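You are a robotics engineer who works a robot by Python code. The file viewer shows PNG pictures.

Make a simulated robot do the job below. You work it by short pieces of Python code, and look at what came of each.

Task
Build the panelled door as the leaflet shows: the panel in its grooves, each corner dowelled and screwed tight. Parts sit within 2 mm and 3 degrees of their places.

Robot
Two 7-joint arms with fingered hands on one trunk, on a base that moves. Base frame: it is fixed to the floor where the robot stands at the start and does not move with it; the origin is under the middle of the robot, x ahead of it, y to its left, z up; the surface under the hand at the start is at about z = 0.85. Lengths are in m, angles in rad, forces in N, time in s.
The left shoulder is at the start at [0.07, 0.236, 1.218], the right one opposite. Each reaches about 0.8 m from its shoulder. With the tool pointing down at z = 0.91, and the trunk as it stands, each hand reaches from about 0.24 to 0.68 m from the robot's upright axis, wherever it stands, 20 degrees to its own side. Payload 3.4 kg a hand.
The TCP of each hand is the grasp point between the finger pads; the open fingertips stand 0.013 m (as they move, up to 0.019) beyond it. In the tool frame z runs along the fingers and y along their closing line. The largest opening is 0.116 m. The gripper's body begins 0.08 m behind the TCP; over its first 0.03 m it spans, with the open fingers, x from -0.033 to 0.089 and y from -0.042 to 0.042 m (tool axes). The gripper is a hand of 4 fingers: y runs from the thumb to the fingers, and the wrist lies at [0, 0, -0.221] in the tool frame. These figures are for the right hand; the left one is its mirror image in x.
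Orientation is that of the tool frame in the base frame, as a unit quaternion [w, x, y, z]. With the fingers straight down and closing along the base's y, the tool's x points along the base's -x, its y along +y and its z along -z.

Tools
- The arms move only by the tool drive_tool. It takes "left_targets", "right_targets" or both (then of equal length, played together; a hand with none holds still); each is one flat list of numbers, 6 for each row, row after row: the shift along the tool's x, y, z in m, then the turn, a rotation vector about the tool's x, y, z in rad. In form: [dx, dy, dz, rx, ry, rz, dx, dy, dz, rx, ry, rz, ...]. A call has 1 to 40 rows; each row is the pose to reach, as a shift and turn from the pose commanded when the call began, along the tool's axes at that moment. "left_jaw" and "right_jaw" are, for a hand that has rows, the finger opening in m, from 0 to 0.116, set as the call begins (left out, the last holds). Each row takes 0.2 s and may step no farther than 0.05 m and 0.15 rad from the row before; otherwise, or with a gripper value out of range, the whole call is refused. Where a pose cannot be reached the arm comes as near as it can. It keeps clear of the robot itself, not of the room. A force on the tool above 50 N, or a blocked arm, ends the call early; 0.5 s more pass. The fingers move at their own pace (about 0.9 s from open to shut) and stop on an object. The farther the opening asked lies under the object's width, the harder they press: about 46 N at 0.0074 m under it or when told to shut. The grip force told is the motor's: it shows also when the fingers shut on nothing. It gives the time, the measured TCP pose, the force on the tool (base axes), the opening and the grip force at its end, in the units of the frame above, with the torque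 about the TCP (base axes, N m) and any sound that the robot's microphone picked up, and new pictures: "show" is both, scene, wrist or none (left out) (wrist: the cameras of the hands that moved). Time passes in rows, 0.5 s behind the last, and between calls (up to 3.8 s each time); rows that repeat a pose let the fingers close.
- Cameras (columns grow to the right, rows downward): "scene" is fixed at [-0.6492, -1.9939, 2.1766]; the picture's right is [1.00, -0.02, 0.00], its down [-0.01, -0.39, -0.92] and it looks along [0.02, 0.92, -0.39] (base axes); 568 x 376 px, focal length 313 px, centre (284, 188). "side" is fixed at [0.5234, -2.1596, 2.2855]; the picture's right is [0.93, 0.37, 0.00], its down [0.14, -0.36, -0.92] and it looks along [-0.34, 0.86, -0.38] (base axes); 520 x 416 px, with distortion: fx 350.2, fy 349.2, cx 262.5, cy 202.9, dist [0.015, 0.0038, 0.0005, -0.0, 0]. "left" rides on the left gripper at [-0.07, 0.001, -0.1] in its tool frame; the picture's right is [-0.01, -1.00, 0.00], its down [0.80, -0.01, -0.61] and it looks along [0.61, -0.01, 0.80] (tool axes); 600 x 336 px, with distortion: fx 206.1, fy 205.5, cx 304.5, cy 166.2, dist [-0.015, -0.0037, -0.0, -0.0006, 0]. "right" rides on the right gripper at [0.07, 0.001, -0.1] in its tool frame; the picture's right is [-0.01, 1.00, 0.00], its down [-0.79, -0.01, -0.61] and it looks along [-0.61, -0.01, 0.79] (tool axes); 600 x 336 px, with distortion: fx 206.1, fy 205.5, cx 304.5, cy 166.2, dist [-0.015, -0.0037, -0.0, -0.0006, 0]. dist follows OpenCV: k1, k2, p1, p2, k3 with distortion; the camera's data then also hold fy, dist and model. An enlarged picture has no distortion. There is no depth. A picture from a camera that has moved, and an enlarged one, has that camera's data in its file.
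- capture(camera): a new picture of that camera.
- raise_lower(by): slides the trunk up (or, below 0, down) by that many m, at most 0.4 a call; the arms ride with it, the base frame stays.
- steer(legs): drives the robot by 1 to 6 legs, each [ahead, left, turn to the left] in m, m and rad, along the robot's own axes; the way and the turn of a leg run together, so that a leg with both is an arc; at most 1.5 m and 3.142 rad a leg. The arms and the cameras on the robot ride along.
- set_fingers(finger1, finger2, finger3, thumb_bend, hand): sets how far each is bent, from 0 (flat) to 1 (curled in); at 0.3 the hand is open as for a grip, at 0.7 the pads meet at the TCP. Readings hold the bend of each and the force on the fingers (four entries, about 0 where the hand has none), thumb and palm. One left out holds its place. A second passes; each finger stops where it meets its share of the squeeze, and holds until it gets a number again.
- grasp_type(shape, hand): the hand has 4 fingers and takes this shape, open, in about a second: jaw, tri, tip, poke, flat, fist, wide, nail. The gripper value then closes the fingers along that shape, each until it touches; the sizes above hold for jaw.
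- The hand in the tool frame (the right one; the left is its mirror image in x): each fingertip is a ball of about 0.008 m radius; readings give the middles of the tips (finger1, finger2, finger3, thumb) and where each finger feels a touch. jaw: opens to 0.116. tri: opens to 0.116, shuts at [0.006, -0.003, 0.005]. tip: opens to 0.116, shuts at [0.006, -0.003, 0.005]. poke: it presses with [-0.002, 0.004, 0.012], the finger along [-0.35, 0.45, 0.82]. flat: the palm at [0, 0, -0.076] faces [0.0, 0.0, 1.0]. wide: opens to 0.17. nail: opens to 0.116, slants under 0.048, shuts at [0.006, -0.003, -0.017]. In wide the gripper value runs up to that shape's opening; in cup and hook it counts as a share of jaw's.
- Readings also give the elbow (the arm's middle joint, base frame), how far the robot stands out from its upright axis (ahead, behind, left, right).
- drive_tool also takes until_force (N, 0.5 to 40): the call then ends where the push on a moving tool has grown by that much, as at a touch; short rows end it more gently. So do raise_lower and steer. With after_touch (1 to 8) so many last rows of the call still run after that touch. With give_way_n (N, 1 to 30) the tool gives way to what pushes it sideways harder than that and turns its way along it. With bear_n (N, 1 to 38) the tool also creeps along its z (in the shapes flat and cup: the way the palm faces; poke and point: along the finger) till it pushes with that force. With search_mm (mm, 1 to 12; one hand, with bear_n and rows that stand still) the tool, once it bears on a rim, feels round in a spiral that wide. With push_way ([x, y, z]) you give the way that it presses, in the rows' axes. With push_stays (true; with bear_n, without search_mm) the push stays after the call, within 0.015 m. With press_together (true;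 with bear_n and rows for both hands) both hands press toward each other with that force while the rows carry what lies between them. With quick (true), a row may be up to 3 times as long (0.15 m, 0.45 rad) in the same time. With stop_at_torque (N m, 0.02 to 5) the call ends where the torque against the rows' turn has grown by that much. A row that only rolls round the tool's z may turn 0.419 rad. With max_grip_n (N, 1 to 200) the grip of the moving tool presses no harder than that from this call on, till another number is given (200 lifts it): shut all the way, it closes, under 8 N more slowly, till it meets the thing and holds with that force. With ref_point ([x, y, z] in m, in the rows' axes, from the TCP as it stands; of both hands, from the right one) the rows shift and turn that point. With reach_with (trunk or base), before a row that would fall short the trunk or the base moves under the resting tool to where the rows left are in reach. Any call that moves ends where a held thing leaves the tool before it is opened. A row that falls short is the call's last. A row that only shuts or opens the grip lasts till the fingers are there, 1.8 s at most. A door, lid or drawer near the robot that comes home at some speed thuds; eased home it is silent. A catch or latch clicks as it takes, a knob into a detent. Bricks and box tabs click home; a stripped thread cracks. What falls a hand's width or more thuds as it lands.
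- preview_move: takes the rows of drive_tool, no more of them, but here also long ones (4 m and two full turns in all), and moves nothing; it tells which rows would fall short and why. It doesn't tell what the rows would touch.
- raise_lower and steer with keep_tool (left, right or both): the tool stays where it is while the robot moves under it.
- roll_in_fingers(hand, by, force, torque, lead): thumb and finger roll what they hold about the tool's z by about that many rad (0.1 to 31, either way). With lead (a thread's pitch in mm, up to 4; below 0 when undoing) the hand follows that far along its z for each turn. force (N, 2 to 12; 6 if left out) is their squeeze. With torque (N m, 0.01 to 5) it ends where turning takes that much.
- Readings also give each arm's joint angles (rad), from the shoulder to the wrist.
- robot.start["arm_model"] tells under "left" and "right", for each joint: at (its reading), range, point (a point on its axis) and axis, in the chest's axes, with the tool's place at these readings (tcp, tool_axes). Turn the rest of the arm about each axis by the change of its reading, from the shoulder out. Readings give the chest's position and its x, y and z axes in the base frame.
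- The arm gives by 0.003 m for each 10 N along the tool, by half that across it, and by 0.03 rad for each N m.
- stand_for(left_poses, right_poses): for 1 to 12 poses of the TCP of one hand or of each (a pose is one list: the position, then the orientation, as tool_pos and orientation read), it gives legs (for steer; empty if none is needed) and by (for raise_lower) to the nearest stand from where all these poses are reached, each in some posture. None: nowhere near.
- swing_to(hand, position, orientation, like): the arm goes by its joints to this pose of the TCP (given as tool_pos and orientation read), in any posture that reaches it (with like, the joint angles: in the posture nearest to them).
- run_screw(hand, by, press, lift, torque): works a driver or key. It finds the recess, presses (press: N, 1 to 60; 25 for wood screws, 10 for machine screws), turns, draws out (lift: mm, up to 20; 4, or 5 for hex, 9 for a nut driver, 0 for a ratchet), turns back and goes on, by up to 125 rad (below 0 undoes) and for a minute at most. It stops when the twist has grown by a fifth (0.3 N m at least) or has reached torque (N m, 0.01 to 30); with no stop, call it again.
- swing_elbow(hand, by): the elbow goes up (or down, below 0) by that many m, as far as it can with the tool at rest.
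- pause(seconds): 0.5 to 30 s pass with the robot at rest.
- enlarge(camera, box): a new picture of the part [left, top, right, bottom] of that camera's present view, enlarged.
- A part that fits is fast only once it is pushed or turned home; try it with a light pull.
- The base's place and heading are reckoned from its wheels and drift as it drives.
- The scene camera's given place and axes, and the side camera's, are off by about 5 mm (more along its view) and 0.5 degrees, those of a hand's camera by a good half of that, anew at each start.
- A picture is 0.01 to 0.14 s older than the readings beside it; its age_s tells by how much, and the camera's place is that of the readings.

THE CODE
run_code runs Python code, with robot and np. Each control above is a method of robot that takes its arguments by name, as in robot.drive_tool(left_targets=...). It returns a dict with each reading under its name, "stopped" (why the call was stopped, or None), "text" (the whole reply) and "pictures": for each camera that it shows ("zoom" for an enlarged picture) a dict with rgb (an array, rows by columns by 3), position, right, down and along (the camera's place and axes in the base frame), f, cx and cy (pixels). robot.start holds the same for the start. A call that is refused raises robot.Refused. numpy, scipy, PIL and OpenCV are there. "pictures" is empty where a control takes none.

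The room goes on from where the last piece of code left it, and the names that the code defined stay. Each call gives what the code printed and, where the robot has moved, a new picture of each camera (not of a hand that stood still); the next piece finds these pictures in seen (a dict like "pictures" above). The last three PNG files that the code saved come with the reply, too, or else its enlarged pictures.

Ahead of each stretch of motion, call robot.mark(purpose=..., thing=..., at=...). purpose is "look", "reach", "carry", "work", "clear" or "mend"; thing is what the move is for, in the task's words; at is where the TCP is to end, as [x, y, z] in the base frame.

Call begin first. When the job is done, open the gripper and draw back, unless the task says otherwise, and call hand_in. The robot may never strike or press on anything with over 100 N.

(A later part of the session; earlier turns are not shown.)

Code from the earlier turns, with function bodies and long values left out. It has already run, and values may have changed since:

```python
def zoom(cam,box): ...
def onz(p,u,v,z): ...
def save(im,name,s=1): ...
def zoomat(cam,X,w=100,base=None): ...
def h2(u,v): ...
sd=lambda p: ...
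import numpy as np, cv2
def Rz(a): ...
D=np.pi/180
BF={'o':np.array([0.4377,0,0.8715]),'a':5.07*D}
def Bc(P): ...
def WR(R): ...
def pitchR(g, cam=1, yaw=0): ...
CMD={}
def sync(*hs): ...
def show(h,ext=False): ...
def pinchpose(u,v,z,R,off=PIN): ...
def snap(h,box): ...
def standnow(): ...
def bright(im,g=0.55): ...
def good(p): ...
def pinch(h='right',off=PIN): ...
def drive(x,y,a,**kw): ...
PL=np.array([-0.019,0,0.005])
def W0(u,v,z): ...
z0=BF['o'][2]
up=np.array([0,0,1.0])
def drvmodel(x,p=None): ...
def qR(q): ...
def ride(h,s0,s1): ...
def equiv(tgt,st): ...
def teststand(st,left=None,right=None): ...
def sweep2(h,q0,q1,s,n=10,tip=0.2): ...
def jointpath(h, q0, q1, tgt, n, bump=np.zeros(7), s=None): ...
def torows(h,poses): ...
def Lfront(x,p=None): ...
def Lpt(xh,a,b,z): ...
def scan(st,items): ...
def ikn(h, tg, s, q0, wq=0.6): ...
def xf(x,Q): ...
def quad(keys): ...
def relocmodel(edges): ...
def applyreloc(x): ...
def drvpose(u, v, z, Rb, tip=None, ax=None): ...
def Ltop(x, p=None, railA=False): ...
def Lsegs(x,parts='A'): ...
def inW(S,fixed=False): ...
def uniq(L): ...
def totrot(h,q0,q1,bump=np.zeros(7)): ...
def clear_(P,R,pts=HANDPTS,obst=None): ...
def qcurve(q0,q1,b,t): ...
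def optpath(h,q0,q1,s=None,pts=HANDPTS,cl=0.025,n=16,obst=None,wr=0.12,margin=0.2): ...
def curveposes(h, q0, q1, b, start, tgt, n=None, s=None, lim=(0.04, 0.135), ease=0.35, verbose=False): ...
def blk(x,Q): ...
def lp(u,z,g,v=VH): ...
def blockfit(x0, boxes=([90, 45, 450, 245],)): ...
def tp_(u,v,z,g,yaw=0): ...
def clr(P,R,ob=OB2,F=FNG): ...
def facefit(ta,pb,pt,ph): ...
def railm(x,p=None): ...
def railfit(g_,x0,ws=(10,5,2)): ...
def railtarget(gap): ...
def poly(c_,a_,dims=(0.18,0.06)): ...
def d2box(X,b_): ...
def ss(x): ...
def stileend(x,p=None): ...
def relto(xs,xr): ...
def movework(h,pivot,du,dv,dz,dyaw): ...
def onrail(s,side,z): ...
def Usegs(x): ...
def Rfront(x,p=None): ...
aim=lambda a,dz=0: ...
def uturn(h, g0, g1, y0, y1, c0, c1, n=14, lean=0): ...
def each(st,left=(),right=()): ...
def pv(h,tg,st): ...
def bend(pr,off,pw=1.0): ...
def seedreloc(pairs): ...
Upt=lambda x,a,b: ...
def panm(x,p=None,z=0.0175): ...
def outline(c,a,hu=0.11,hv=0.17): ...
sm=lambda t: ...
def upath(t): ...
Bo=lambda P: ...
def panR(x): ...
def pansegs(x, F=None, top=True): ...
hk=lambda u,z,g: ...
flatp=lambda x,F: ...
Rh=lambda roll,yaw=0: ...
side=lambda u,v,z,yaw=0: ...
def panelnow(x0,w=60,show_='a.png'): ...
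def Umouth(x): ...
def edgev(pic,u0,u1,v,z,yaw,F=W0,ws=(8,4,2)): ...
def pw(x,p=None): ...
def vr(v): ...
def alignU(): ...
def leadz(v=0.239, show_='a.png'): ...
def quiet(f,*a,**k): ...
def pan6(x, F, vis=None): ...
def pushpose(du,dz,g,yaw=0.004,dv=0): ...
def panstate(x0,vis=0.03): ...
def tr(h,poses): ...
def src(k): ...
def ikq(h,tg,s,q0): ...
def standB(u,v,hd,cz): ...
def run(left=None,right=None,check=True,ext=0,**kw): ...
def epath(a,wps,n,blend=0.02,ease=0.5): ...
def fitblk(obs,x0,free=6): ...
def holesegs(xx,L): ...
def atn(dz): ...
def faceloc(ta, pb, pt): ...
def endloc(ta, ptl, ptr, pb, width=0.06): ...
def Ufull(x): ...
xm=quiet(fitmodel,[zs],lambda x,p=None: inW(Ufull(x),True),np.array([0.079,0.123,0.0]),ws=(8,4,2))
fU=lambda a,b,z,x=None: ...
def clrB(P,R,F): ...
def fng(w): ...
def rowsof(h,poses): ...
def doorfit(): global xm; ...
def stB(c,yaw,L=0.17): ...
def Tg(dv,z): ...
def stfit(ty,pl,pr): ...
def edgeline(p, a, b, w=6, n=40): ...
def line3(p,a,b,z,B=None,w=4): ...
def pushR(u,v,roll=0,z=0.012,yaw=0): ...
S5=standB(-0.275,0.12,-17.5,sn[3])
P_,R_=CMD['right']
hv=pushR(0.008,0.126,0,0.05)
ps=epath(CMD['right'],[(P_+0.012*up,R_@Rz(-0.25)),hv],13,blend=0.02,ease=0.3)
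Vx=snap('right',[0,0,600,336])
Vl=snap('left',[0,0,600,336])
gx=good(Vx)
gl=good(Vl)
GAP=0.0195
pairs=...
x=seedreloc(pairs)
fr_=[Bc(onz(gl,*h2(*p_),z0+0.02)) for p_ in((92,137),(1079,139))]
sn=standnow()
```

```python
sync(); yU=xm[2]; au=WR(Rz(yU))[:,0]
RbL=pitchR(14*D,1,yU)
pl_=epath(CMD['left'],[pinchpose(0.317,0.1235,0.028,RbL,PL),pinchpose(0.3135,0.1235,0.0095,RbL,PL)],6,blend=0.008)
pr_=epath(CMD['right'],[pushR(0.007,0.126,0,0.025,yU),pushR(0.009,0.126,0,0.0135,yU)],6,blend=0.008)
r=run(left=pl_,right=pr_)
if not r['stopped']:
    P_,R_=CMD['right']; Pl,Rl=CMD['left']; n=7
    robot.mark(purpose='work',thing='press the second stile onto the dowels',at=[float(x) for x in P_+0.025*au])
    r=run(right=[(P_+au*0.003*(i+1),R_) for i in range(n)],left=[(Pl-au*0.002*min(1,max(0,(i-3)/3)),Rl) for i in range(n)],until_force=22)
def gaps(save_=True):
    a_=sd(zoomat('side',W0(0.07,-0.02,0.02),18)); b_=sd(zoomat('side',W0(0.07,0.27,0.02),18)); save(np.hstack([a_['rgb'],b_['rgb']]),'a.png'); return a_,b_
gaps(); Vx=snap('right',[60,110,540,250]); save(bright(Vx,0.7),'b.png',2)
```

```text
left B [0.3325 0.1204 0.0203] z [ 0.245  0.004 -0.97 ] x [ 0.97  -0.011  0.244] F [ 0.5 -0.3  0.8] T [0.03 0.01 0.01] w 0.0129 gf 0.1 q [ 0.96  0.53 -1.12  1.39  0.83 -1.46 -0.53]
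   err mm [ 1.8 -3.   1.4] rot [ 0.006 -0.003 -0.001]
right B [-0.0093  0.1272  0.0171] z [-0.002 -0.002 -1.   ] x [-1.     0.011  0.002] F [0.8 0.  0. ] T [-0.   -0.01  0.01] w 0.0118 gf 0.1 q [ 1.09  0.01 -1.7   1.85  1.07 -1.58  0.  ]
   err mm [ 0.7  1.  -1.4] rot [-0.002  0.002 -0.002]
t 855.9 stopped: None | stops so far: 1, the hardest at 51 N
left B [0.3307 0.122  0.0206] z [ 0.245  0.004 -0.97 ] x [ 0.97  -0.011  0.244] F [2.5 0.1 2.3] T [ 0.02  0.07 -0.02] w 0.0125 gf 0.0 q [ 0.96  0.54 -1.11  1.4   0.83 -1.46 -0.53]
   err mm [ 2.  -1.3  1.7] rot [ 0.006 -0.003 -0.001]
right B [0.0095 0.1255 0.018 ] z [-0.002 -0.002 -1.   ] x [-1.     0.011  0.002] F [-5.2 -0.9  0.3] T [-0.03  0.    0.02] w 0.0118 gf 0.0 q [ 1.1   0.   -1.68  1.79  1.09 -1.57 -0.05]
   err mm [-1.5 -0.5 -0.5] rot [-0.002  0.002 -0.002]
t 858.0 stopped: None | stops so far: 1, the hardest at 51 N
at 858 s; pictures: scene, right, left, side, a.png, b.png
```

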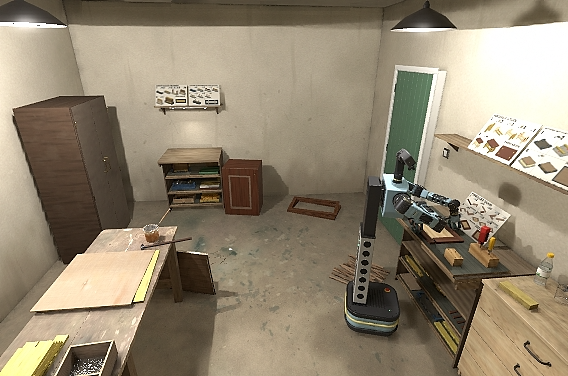

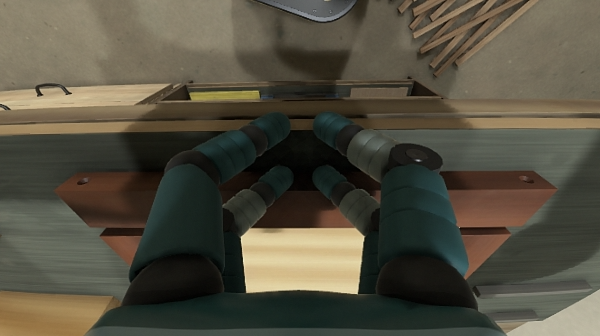

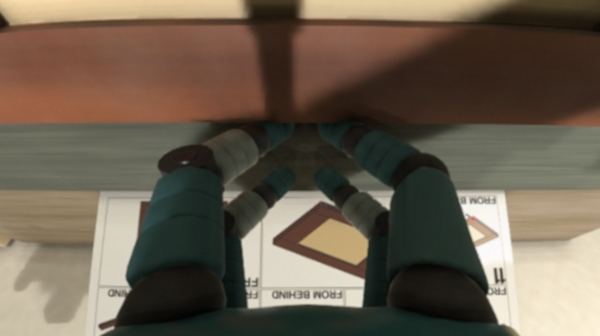

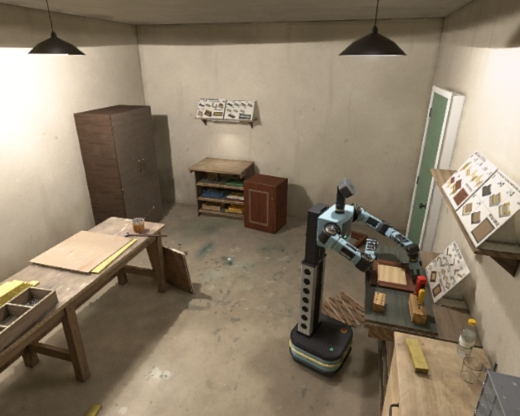

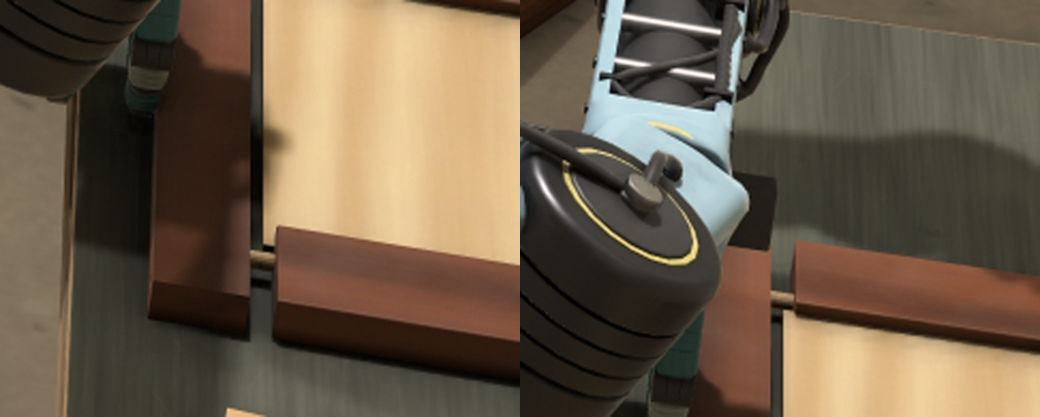

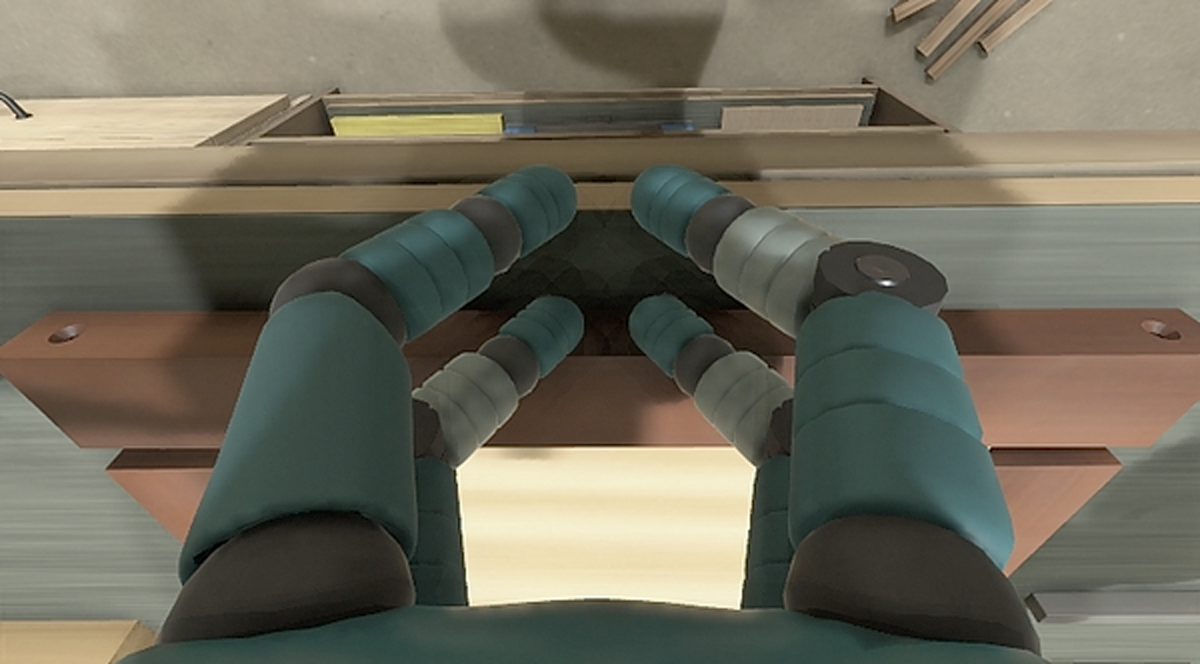

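```python
P_,R_=CMD['right']; Pl,Rl=CMD['left']; n=11
r=run(right=[(P_+au*0.00205*(i+1),R_) for i in range(n)],left=[(Pl-au*0.0009*(i+1),Rl) for i in range(n)],until_force=36)
gaps(); Vx=snap('right',[40,110,560,270]); save(bright(Vx,0.7),'b.png',2)
```

```text
left B [0.3304 0.1234 0.0233] z [ 0.254  0.004 -0.967] x [ 0.967 -0.003  0.254] F [ 7.4 -0.   1.9] T [ 0.05  0.06 -0.07] w 0.0098 gf 0.1 q [ 0.96  0.55 -1.11  1.41  0.82 -1.46 -0.52]
   err mm [11.5 -0.1  4.4] rot [ 0.005 -0.013  0.007]
right B [0.0177 0.1249 0.0189] z [-0.01  -0.002 -1.   ] x [-1.     0.005  0.01 ] F [-7.6 -1.4  0.2] T [-0.05  0.03 -0.04] w 0.0117 gf 0.0 q [ 1.1  -0.   -1.67  1.75  1.1  -1.57 -0.09]
   err mm [-15.8  -0.9   0.4] rot [-0.002  0.01   0.003]
t 861.0 stopped: stopped in row 11 (right hand): the force on the tool changed by as much as was asked; the commanded pose now lies on the row's line, as far along as the tool got | stops so far: 1, the hardest at 51 N
at 861 s; pictures: scene, right, side, a.png, b.png
```

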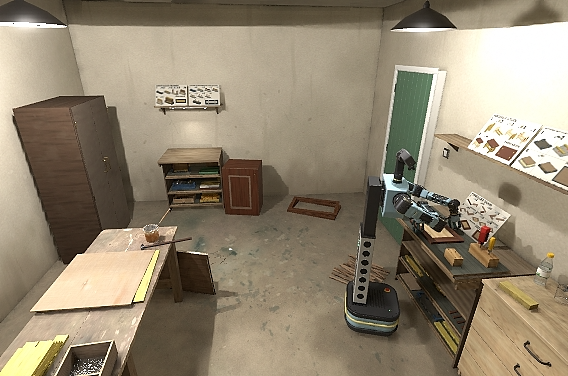

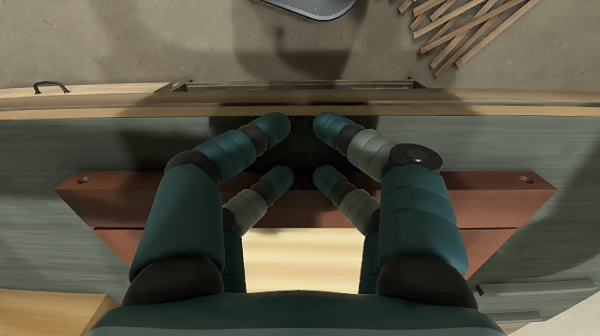

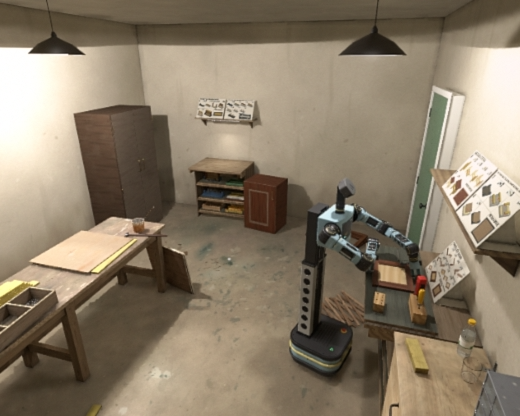

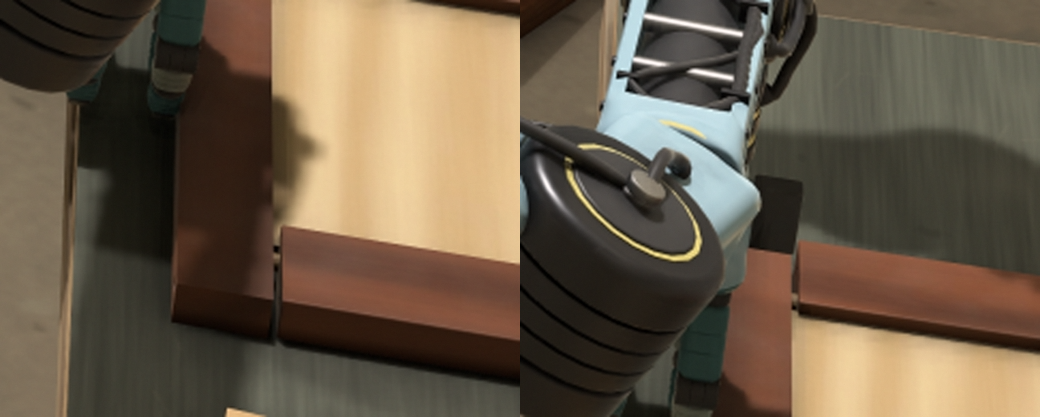

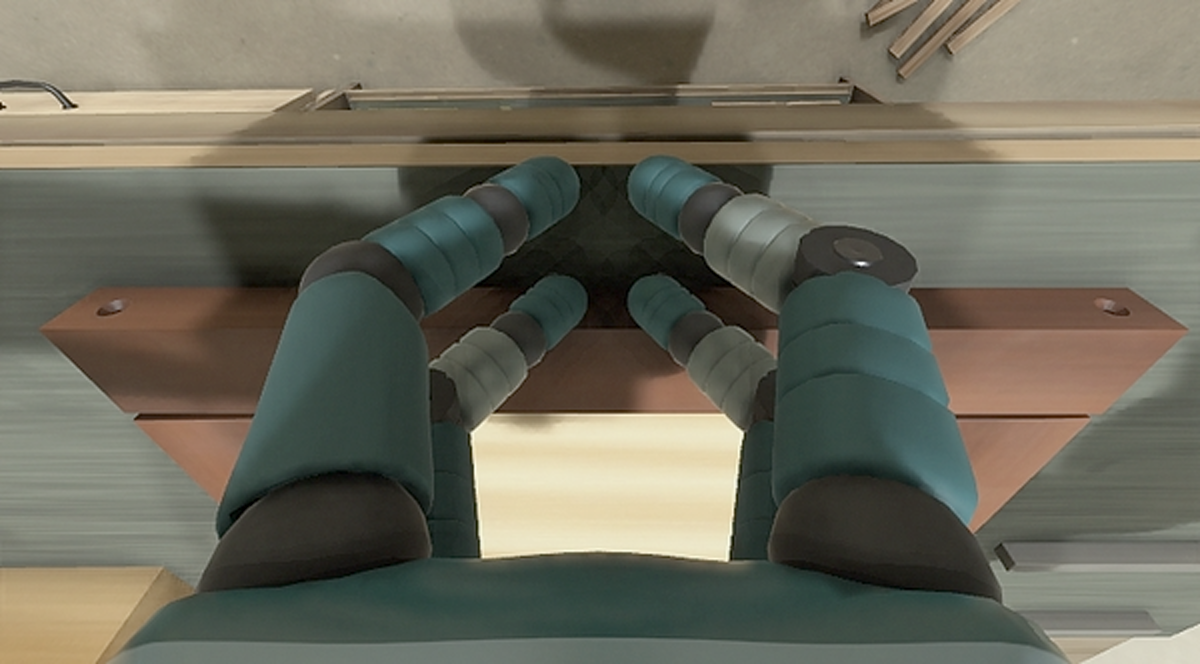

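```python
za=sd(zoom('side',[352,268,366,280])) if False else sd(zoomat('side',W0(0.08,-0.01,0.02),10))
print(za['f'],za['rgb'].shape)
save(bright(za,0.7),'a.png',2)
V1=snap('right',[70,205,150,250]); save(bright(V1,0.7),'b.png',2); V2=snap('right',[465,205,545,250]); save(bright(V2,0.7),'c.png',2)
```

```text
5483.8 (417, 520, 3)
at 861 s; pictures: a.png, b.png, c.png
```

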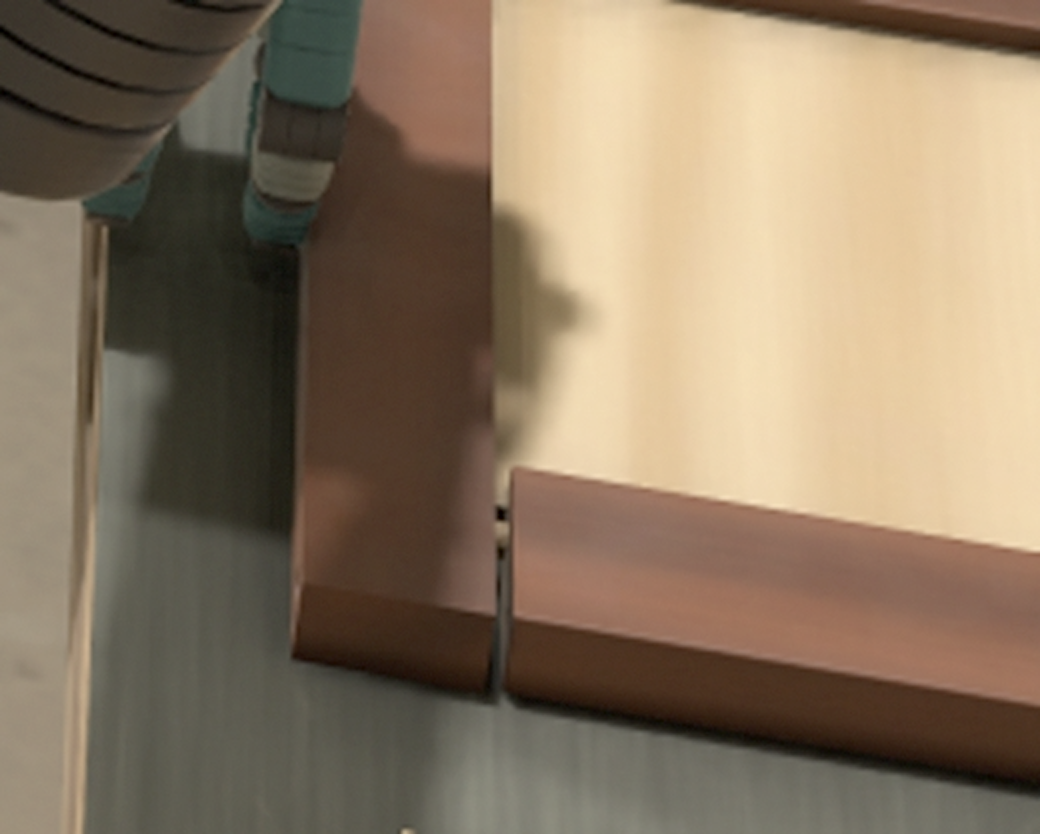

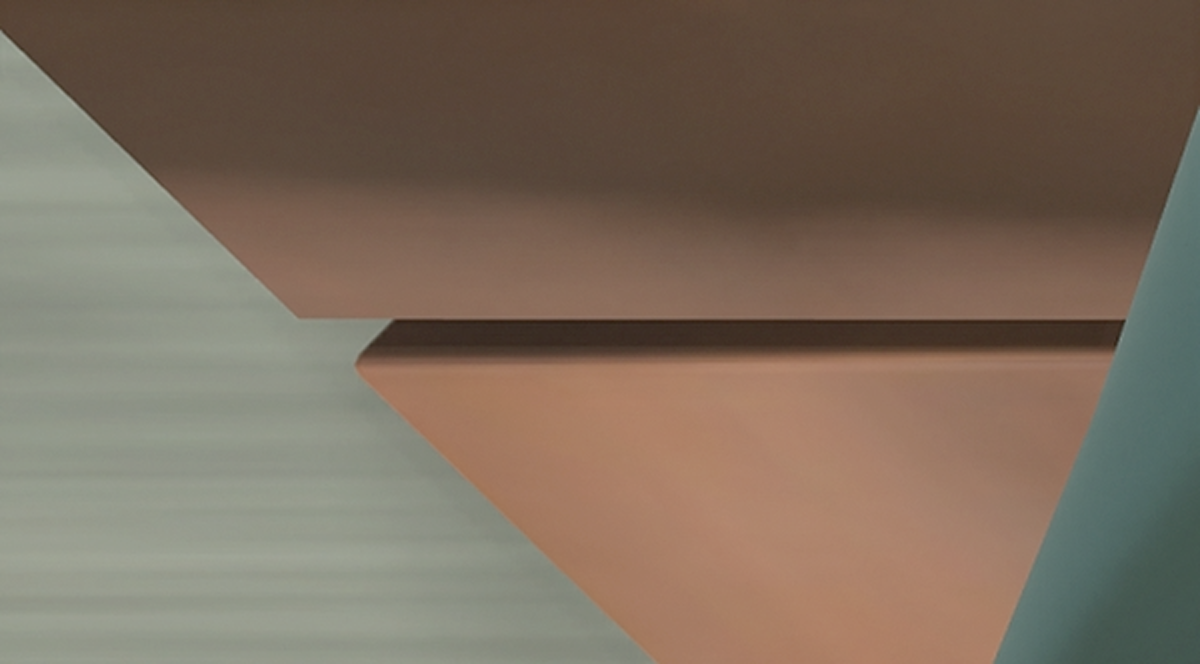

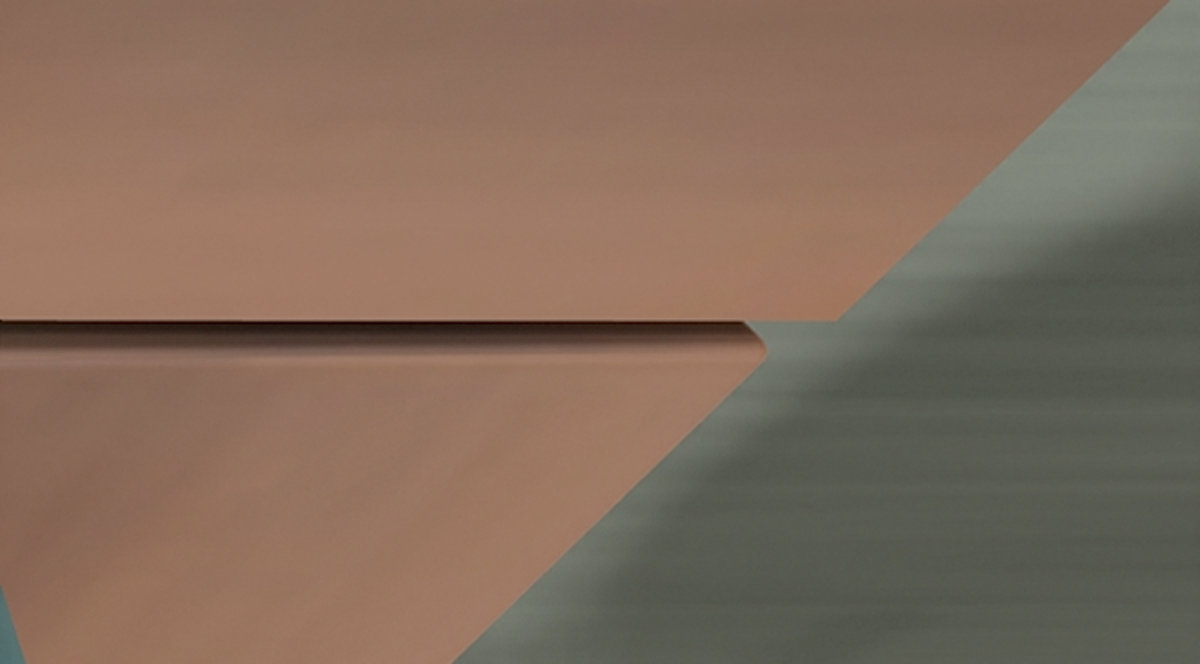

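```python
sync()
def shift_press(vL,vR,roll,zR,tot=38):
    bl=pinch('left',PL); br=pinch('right',PL)
    dvl=vL-bl[1]; dvr=vR-br[1]; sk=-yU
    l1=pinchpose(bl[0]+0.008,bl[1]+0.06*dvl,0.0125,RbL,PL); l2=pinchpose(bl[0]+0.009+sk*dvl,vL-0.06*dvl,0.0125,RbL,PL); l3=pinchpose(bl[0]+0.0025+sk*dvl,vL,0.010,RbL,PL)
    r1=pushR(br[0]-0.009,br[1]+0.06*dvr,roll*0.1+ROLL[0]*0.9,0.017,yU); r2=pushR(br[0]-0.011+sk*dvr,vR-0.06*dvr,roll,0.017,yU); r3=pushR(br[0]-0.004+sk*dvr,vR,roll,zR,yU)
    n=int(abs(dvr)/0.028)+3
    pl_=[l1]+epath(l1,[l2,l3],n,blend=0.006,ease=0.7); pr_=[r1]+epath(r1,[r2,r3],n,blend=0.006,ease=0.7); torows('left',pl_); torows('right',pr_)
    robot.mark(purpose='reach',thing='second stile, over a dowel',at=[float(x) for x in r3[0]])
    r=run(left=pl_,right=pr_); ROLL[0]=roll
    if r['stopped']: return r
    P_,R_=CMD['right']; Pl,Rl=CMD['left']; n=12
    robot.mark(purpose='work',thing='press the second stile home',at=[float(x) for x in P_+0.007*au])
    return run(right=[(P_+au*0.0019*(i+1),R_) for i in range(n)],left=[(Pl-au*0.0012*(i+1),Rl) for i in range(n)],until_force=tot)
ROLL=[0]
r=shift_press(0.246,0.246,15,0.0155)
gaps(); Vx=snap('right',[180,150,430,290]); save(bright(Vx,0.7),'b.png',2)
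```

```text
left max step 0.023 0.015
right max step 0.022 0.05
left B [0.3346 0.2422 0.0176] z [ 0.234 -0.014 -0.972] x [ 0.972 -0.011  0.234] F [ 1.9 -1.1  4.5] T [-0.1   0.13  0.04] w 0.0123 gf 0.1 q [ 0.83  0.88 -1.01  1.57  0.95 -1.36 -0.69]
   err mm [ 0.6 -3.7 -1.8] rot [-0.011  0.008 -0.005]
right B [0.0169 0.2446 0.021 ] z [ 0.013  0.256 -0.967] x [-1.     0.014 -0.01 ] F [ 0.7 -0.7  1.3] T [-0.02  0.05 -0.02] w 0.0125 gf 0.2 q [ 0.99 -0.22 -1.64  1.55  1.02 -1.36 -0.09]
   err mm [ 2.2 -0.2  0.7] rot [-0.003 -0.01  -0.005]
t 863.2 stopped: None | stops so far: 1, the hardest at 51 N
left B [0.3352 0.2463 0.0195] z [ 0.244 -0.011 -0.97 ] x [ 0.97  -0.005  0.244] F [ 5.5  0.  -0.3] T [ 0.01  0.03 -0.03] w 0.0119 gf 0.0 q [ 0.82  0.89 -1.    1.59  0.94 -1.36 -0.67]
   err mm [15.5  0.4  0.1] rot [-0.01  -0.002  0.001]
right B [0.0228 0.2465 0.0218] z [ 0.008  0.266 -0.964] x [-1.     0.015 -0.004] F [-4.8 -0.6  0.9] T [ 0.03 -0.01 -0.07] w 0.0118 gf 0.1 q [ 0.99 -0.22 -1.62  1.52  1.03 -1.35 -0.12]
   err mm [-14.7   1.9   1.5] rot [ 0.007 -0.004 -0.006]
t 866.0 stopped: stopped in row 12 (right hand): the force on the tool changed by as much as was asked; the commanded pose now lies on the row's line, as far along as the tool got | stops so far: 1, the hardest at 51 N
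at 866 s; pictures: scene, right, left, side, a.png, b.png
```

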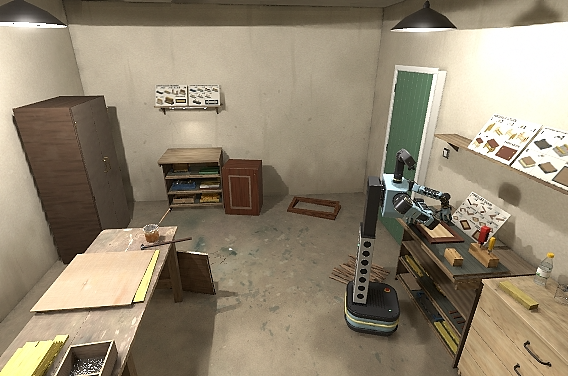

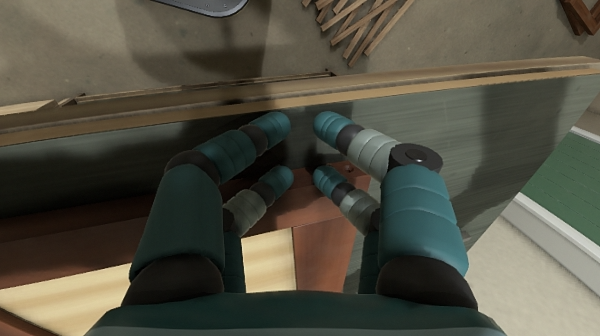

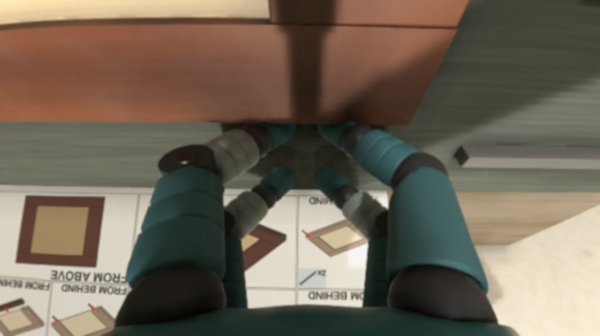

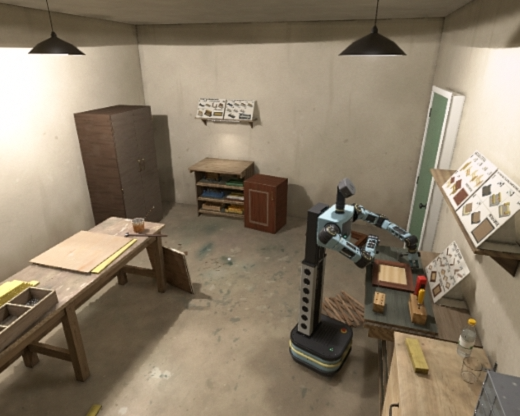

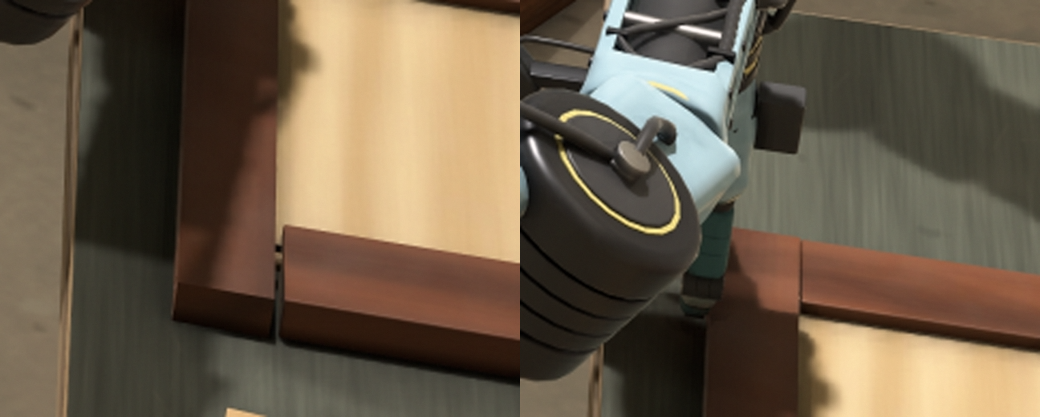

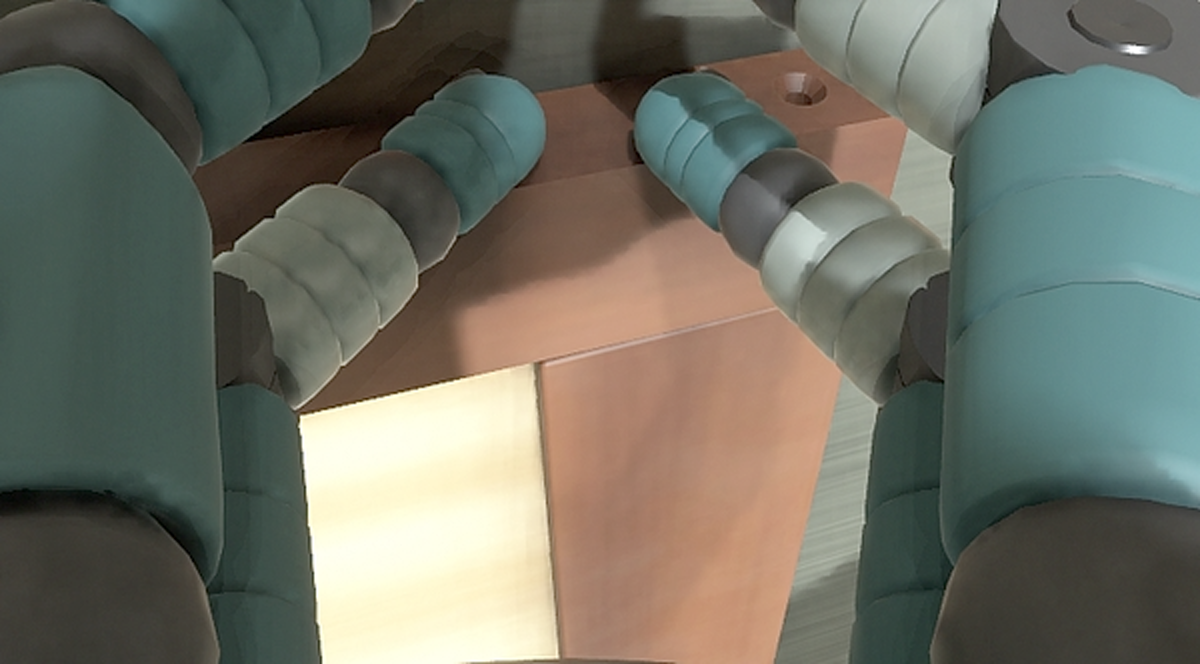

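```python
sync()
r=shift_press(0.0,0.0,0,0.014)
gaps(); Vx=snap('right',[180,150,430,290]); save(bright(Vx,0.7),'b.png',2)
```

```text
left max step 0.029 0.01
right max step 0.029 0.034
left B [0.332  0.0003 0.0188] z [ 0.244 -0.004 -0.97 ] x [ 0.97  -0.006  0.244] F [1.8 0.8 0.9] T [0.   0.02 0.  ] w 0.0118 gf 0.0 q [ 1.07  0.1  -1.13  0.92  0.74 -1.42 -0.54]
   err mm [-3.5  0.4 -0.6] rot [-0.002 -0.002  0.002]
right B [ 0.0179 -0.0024  0.0196] z [ 0.006 -0.004 -1.   ] x [-1.     0.001 -0.006] F [-3.9  0.6  0. ] T [-0.   -0.02  0.04] w 0.0123 gf 0.0 q [ 1.14  0.45 -1.65  2.06  1.09 -1.52 -0.24]
   err mm [ 1.2 -2.6  0.6] rot [-0.004 -0.006  0.007]
t 869.1 stopped: None | stops so far: 1, the hardest at 51 N
left B [ 0.333  -0.0005  0.02  ] z [ 0.25  -0.    -0.968] x [ 0.968 -0.008  0.25 ] F [5.1 1.1 1.7] T [-0.01  0.02 -0.05] w 0.0118 gf 0.1 q [ 1.07  0.1  -1.13  0.93  0.73 -1.42 -0.53]
   err mm [11.8 -0.5  0.6] rot [ 0.002 -0.009  0.   ]
right B [ 0.0239 -0.0035  0.0198] z [-0.006 -0.004 -1.   ] x [-1.    -0.001  0.006] F [-7.4 -2.4 -0.2] T [-0.01  0.   -0.05] w 0.0124 gf 0.1 q [ 1.14  0.44 -1.64  2.03  1.11 -1.53 -0.26]
   err mm [-15.6  -3.5   0.8] rot [-0.004  0.006  0.009]
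t 872.0 stopped: stopped in row 12 (right hand): the force on the tool changed by as much as was asked; the commanded pose now lies on the row's line, as far along as the tool got | stops so far: 1, the hardest at 51 N
at 872 s; pictures: scene, right, left, side, a.png, b.png
```

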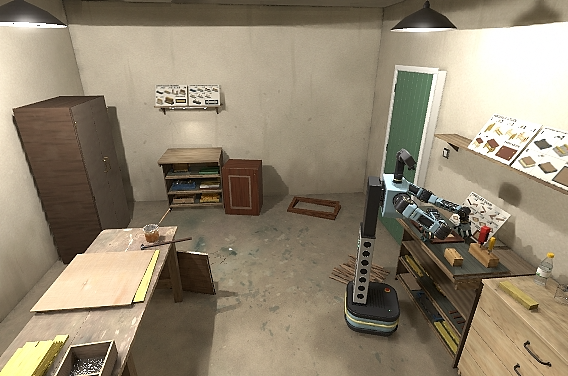

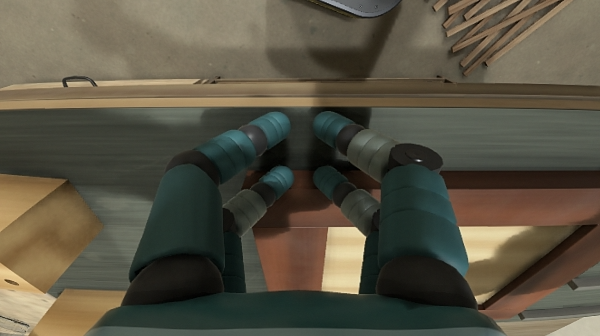

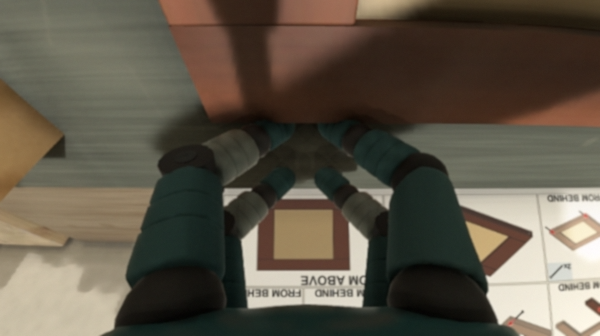

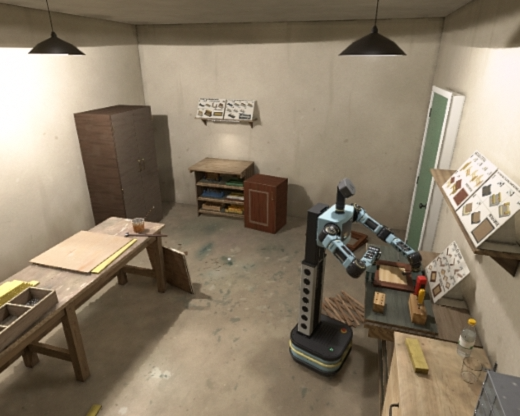

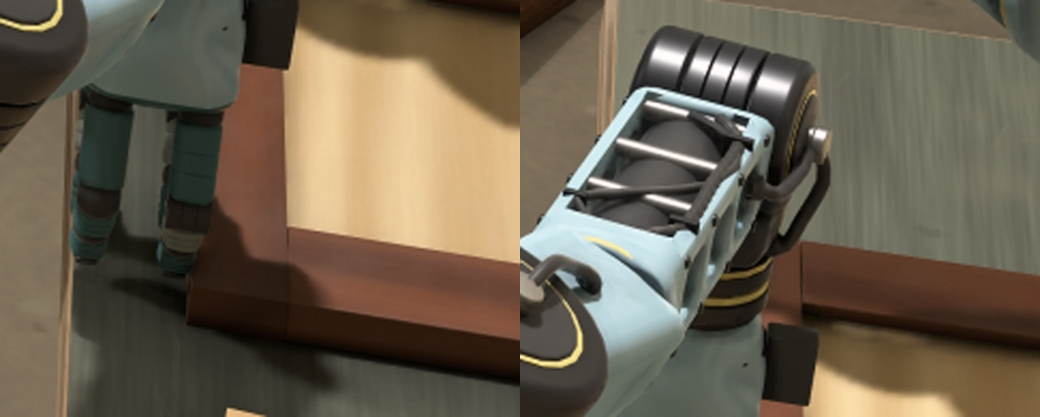

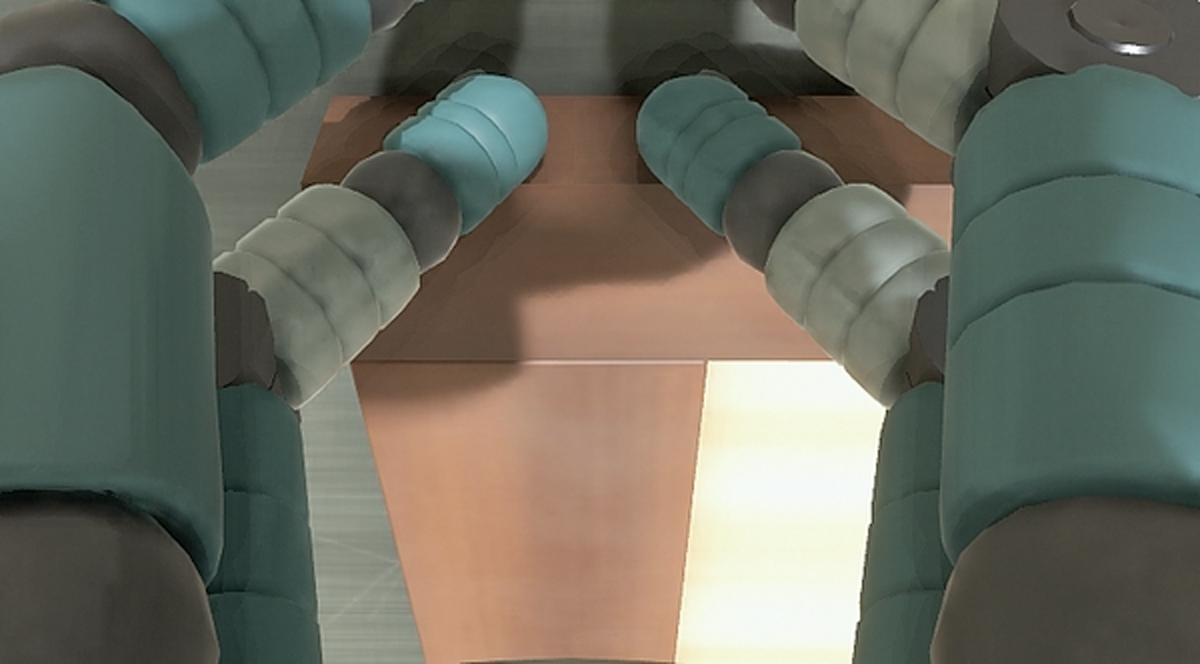

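```python
out=[]
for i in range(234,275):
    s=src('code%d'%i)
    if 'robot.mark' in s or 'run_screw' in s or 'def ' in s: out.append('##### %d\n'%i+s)
txt='\n'.join(out); print(len(txt)); print(txt[:7500])
```

```text
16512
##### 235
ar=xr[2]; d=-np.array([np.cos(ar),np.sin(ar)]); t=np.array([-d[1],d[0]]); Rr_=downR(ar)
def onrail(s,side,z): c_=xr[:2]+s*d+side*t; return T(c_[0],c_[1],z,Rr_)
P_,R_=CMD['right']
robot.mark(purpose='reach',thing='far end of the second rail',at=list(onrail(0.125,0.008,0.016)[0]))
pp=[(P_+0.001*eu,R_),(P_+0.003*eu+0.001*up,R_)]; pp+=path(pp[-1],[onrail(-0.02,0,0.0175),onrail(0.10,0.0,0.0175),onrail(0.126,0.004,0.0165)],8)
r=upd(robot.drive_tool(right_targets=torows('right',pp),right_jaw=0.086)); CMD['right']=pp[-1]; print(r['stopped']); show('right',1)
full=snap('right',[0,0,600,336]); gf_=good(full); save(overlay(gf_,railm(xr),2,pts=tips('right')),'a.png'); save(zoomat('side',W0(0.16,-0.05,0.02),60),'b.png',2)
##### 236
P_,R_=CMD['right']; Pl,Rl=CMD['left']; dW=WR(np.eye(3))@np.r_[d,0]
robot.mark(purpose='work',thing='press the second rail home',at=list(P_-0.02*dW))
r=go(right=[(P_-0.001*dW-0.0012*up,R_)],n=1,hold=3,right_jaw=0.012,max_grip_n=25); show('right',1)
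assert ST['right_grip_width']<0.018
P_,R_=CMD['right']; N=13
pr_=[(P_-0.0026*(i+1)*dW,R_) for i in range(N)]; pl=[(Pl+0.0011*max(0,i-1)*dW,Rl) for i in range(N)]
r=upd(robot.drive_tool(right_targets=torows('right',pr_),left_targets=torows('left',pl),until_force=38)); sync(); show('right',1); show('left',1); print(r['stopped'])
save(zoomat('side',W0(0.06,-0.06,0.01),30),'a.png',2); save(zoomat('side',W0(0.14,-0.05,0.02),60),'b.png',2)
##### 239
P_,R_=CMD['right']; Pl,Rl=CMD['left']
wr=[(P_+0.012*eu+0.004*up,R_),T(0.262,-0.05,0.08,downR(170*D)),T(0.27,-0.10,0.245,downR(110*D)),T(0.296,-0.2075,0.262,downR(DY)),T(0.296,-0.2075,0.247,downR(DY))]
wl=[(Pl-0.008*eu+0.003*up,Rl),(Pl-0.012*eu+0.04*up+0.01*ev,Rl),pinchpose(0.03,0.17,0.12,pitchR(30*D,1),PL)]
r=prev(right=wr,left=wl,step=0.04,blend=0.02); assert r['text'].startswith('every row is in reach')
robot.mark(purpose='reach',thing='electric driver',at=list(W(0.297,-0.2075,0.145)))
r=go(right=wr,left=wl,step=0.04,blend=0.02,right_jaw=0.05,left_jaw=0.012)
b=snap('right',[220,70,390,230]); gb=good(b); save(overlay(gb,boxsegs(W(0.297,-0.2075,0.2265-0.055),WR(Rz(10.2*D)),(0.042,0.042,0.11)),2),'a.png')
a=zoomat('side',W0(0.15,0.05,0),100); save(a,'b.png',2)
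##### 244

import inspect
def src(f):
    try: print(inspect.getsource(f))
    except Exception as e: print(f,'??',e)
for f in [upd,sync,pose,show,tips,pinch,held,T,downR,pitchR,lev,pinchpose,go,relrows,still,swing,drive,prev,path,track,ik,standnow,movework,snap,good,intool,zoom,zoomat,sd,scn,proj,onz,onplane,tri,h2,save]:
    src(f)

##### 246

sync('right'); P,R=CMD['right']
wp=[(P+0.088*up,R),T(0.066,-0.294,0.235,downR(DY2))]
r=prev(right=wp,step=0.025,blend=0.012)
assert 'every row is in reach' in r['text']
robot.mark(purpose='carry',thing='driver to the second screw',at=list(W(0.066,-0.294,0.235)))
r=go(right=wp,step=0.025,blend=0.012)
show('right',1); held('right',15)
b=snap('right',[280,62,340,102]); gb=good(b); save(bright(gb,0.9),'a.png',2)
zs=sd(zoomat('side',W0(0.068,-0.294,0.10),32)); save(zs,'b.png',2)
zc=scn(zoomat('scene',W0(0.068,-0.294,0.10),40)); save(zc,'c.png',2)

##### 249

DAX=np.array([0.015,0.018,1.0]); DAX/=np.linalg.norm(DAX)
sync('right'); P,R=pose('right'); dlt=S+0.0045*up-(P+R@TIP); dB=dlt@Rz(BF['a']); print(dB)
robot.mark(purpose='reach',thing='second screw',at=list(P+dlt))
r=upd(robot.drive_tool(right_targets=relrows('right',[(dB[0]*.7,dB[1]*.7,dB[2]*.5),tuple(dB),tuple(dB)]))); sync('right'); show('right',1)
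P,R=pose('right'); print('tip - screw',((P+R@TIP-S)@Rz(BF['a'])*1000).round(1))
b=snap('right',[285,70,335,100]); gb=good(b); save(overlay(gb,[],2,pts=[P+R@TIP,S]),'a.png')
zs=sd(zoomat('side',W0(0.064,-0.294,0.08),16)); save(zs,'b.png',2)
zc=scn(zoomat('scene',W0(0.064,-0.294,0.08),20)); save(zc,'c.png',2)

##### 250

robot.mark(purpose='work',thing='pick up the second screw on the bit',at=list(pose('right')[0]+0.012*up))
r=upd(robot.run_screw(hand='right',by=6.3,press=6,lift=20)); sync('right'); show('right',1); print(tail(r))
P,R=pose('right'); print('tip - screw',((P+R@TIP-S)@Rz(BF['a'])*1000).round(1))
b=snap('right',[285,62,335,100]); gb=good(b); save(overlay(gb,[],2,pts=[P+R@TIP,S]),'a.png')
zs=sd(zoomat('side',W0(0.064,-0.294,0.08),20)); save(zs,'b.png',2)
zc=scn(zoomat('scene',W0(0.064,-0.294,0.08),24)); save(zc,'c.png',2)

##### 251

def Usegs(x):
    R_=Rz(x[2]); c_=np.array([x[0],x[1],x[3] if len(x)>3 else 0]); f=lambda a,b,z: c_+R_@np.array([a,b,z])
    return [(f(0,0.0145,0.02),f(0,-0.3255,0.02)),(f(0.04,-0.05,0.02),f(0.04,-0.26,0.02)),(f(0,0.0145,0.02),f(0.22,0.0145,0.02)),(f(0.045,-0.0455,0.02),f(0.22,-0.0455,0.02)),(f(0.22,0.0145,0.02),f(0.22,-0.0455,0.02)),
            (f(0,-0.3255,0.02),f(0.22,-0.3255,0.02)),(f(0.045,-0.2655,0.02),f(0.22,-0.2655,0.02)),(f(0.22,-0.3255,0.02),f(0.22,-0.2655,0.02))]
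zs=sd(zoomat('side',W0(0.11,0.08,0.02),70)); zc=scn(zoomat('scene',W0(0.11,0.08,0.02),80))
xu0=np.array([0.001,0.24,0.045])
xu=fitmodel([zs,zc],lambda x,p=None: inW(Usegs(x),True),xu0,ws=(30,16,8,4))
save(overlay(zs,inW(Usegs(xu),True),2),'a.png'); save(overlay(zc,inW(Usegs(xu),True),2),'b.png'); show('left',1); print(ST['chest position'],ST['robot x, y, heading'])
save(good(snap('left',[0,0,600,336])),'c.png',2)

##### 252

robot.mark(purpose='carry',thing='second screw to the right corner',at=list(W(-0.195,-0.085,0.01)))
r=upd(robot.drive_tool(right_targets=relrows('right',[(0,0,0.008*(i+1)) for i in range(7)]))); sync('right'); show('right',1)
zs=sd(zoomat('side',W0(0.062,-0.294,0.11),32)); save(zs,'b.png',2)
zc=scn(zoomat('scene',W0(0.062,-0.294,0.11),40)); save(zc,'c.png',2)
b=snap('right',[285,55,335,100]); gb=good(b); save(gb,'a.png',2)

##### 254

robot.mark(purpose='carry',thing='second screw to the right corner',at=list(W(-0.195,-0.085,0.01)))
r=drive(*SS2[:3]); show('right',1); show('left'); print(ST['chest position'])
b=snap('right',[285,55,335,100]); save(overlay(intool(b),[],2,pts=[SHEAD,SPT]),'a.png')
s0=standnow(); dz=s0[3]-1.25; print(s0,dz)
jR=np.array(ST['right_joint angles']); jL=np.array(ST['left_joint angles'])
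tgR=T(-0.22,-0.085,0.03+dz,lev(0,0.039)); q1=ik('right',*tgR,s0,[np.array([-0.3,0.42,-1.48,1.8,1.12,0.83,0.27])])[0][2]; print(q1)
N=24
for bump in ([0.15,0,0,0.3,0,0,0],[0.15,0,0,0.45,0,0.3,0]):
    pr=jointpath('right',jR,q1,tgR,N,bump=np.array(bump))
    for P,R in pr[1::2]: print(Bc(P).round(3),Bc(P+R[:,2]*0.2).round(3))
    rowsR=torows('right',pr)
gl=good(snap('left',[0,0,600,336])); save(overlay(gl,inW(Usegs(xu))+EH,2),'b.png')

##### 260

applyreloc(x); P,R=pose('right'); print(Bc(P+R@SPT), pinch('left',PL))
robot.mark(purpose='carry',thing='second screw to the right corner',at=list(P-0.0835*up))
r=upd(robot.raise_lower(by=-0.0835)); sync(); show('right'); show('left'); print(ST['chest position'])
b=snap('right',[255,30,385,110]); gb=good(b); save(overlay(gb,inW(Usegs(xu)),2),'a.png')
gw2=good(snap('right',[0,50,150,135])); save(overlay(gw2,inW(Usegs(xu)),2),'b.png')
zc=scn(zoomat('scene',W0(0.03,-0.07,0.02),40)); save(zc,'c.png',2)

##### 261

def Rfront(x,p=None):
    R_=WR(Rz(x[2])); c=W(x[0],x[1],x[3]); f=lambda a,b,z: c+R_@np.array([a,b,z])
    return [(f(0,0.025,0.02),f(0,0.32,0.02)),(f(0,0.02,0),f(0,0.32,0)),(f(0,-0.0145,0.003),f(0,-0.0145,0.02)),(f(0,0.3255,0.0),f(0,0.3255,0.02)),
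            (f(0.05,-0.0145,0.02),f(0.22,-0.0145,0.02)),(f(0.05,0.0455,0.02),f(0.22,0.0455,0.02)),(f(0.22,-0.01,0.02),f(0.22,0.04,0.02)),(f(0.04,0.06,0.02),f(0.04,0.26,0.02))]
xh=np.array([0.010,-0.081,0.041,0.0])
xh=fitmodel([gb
at 872 s; pictures: none, as the robot has not moved
```

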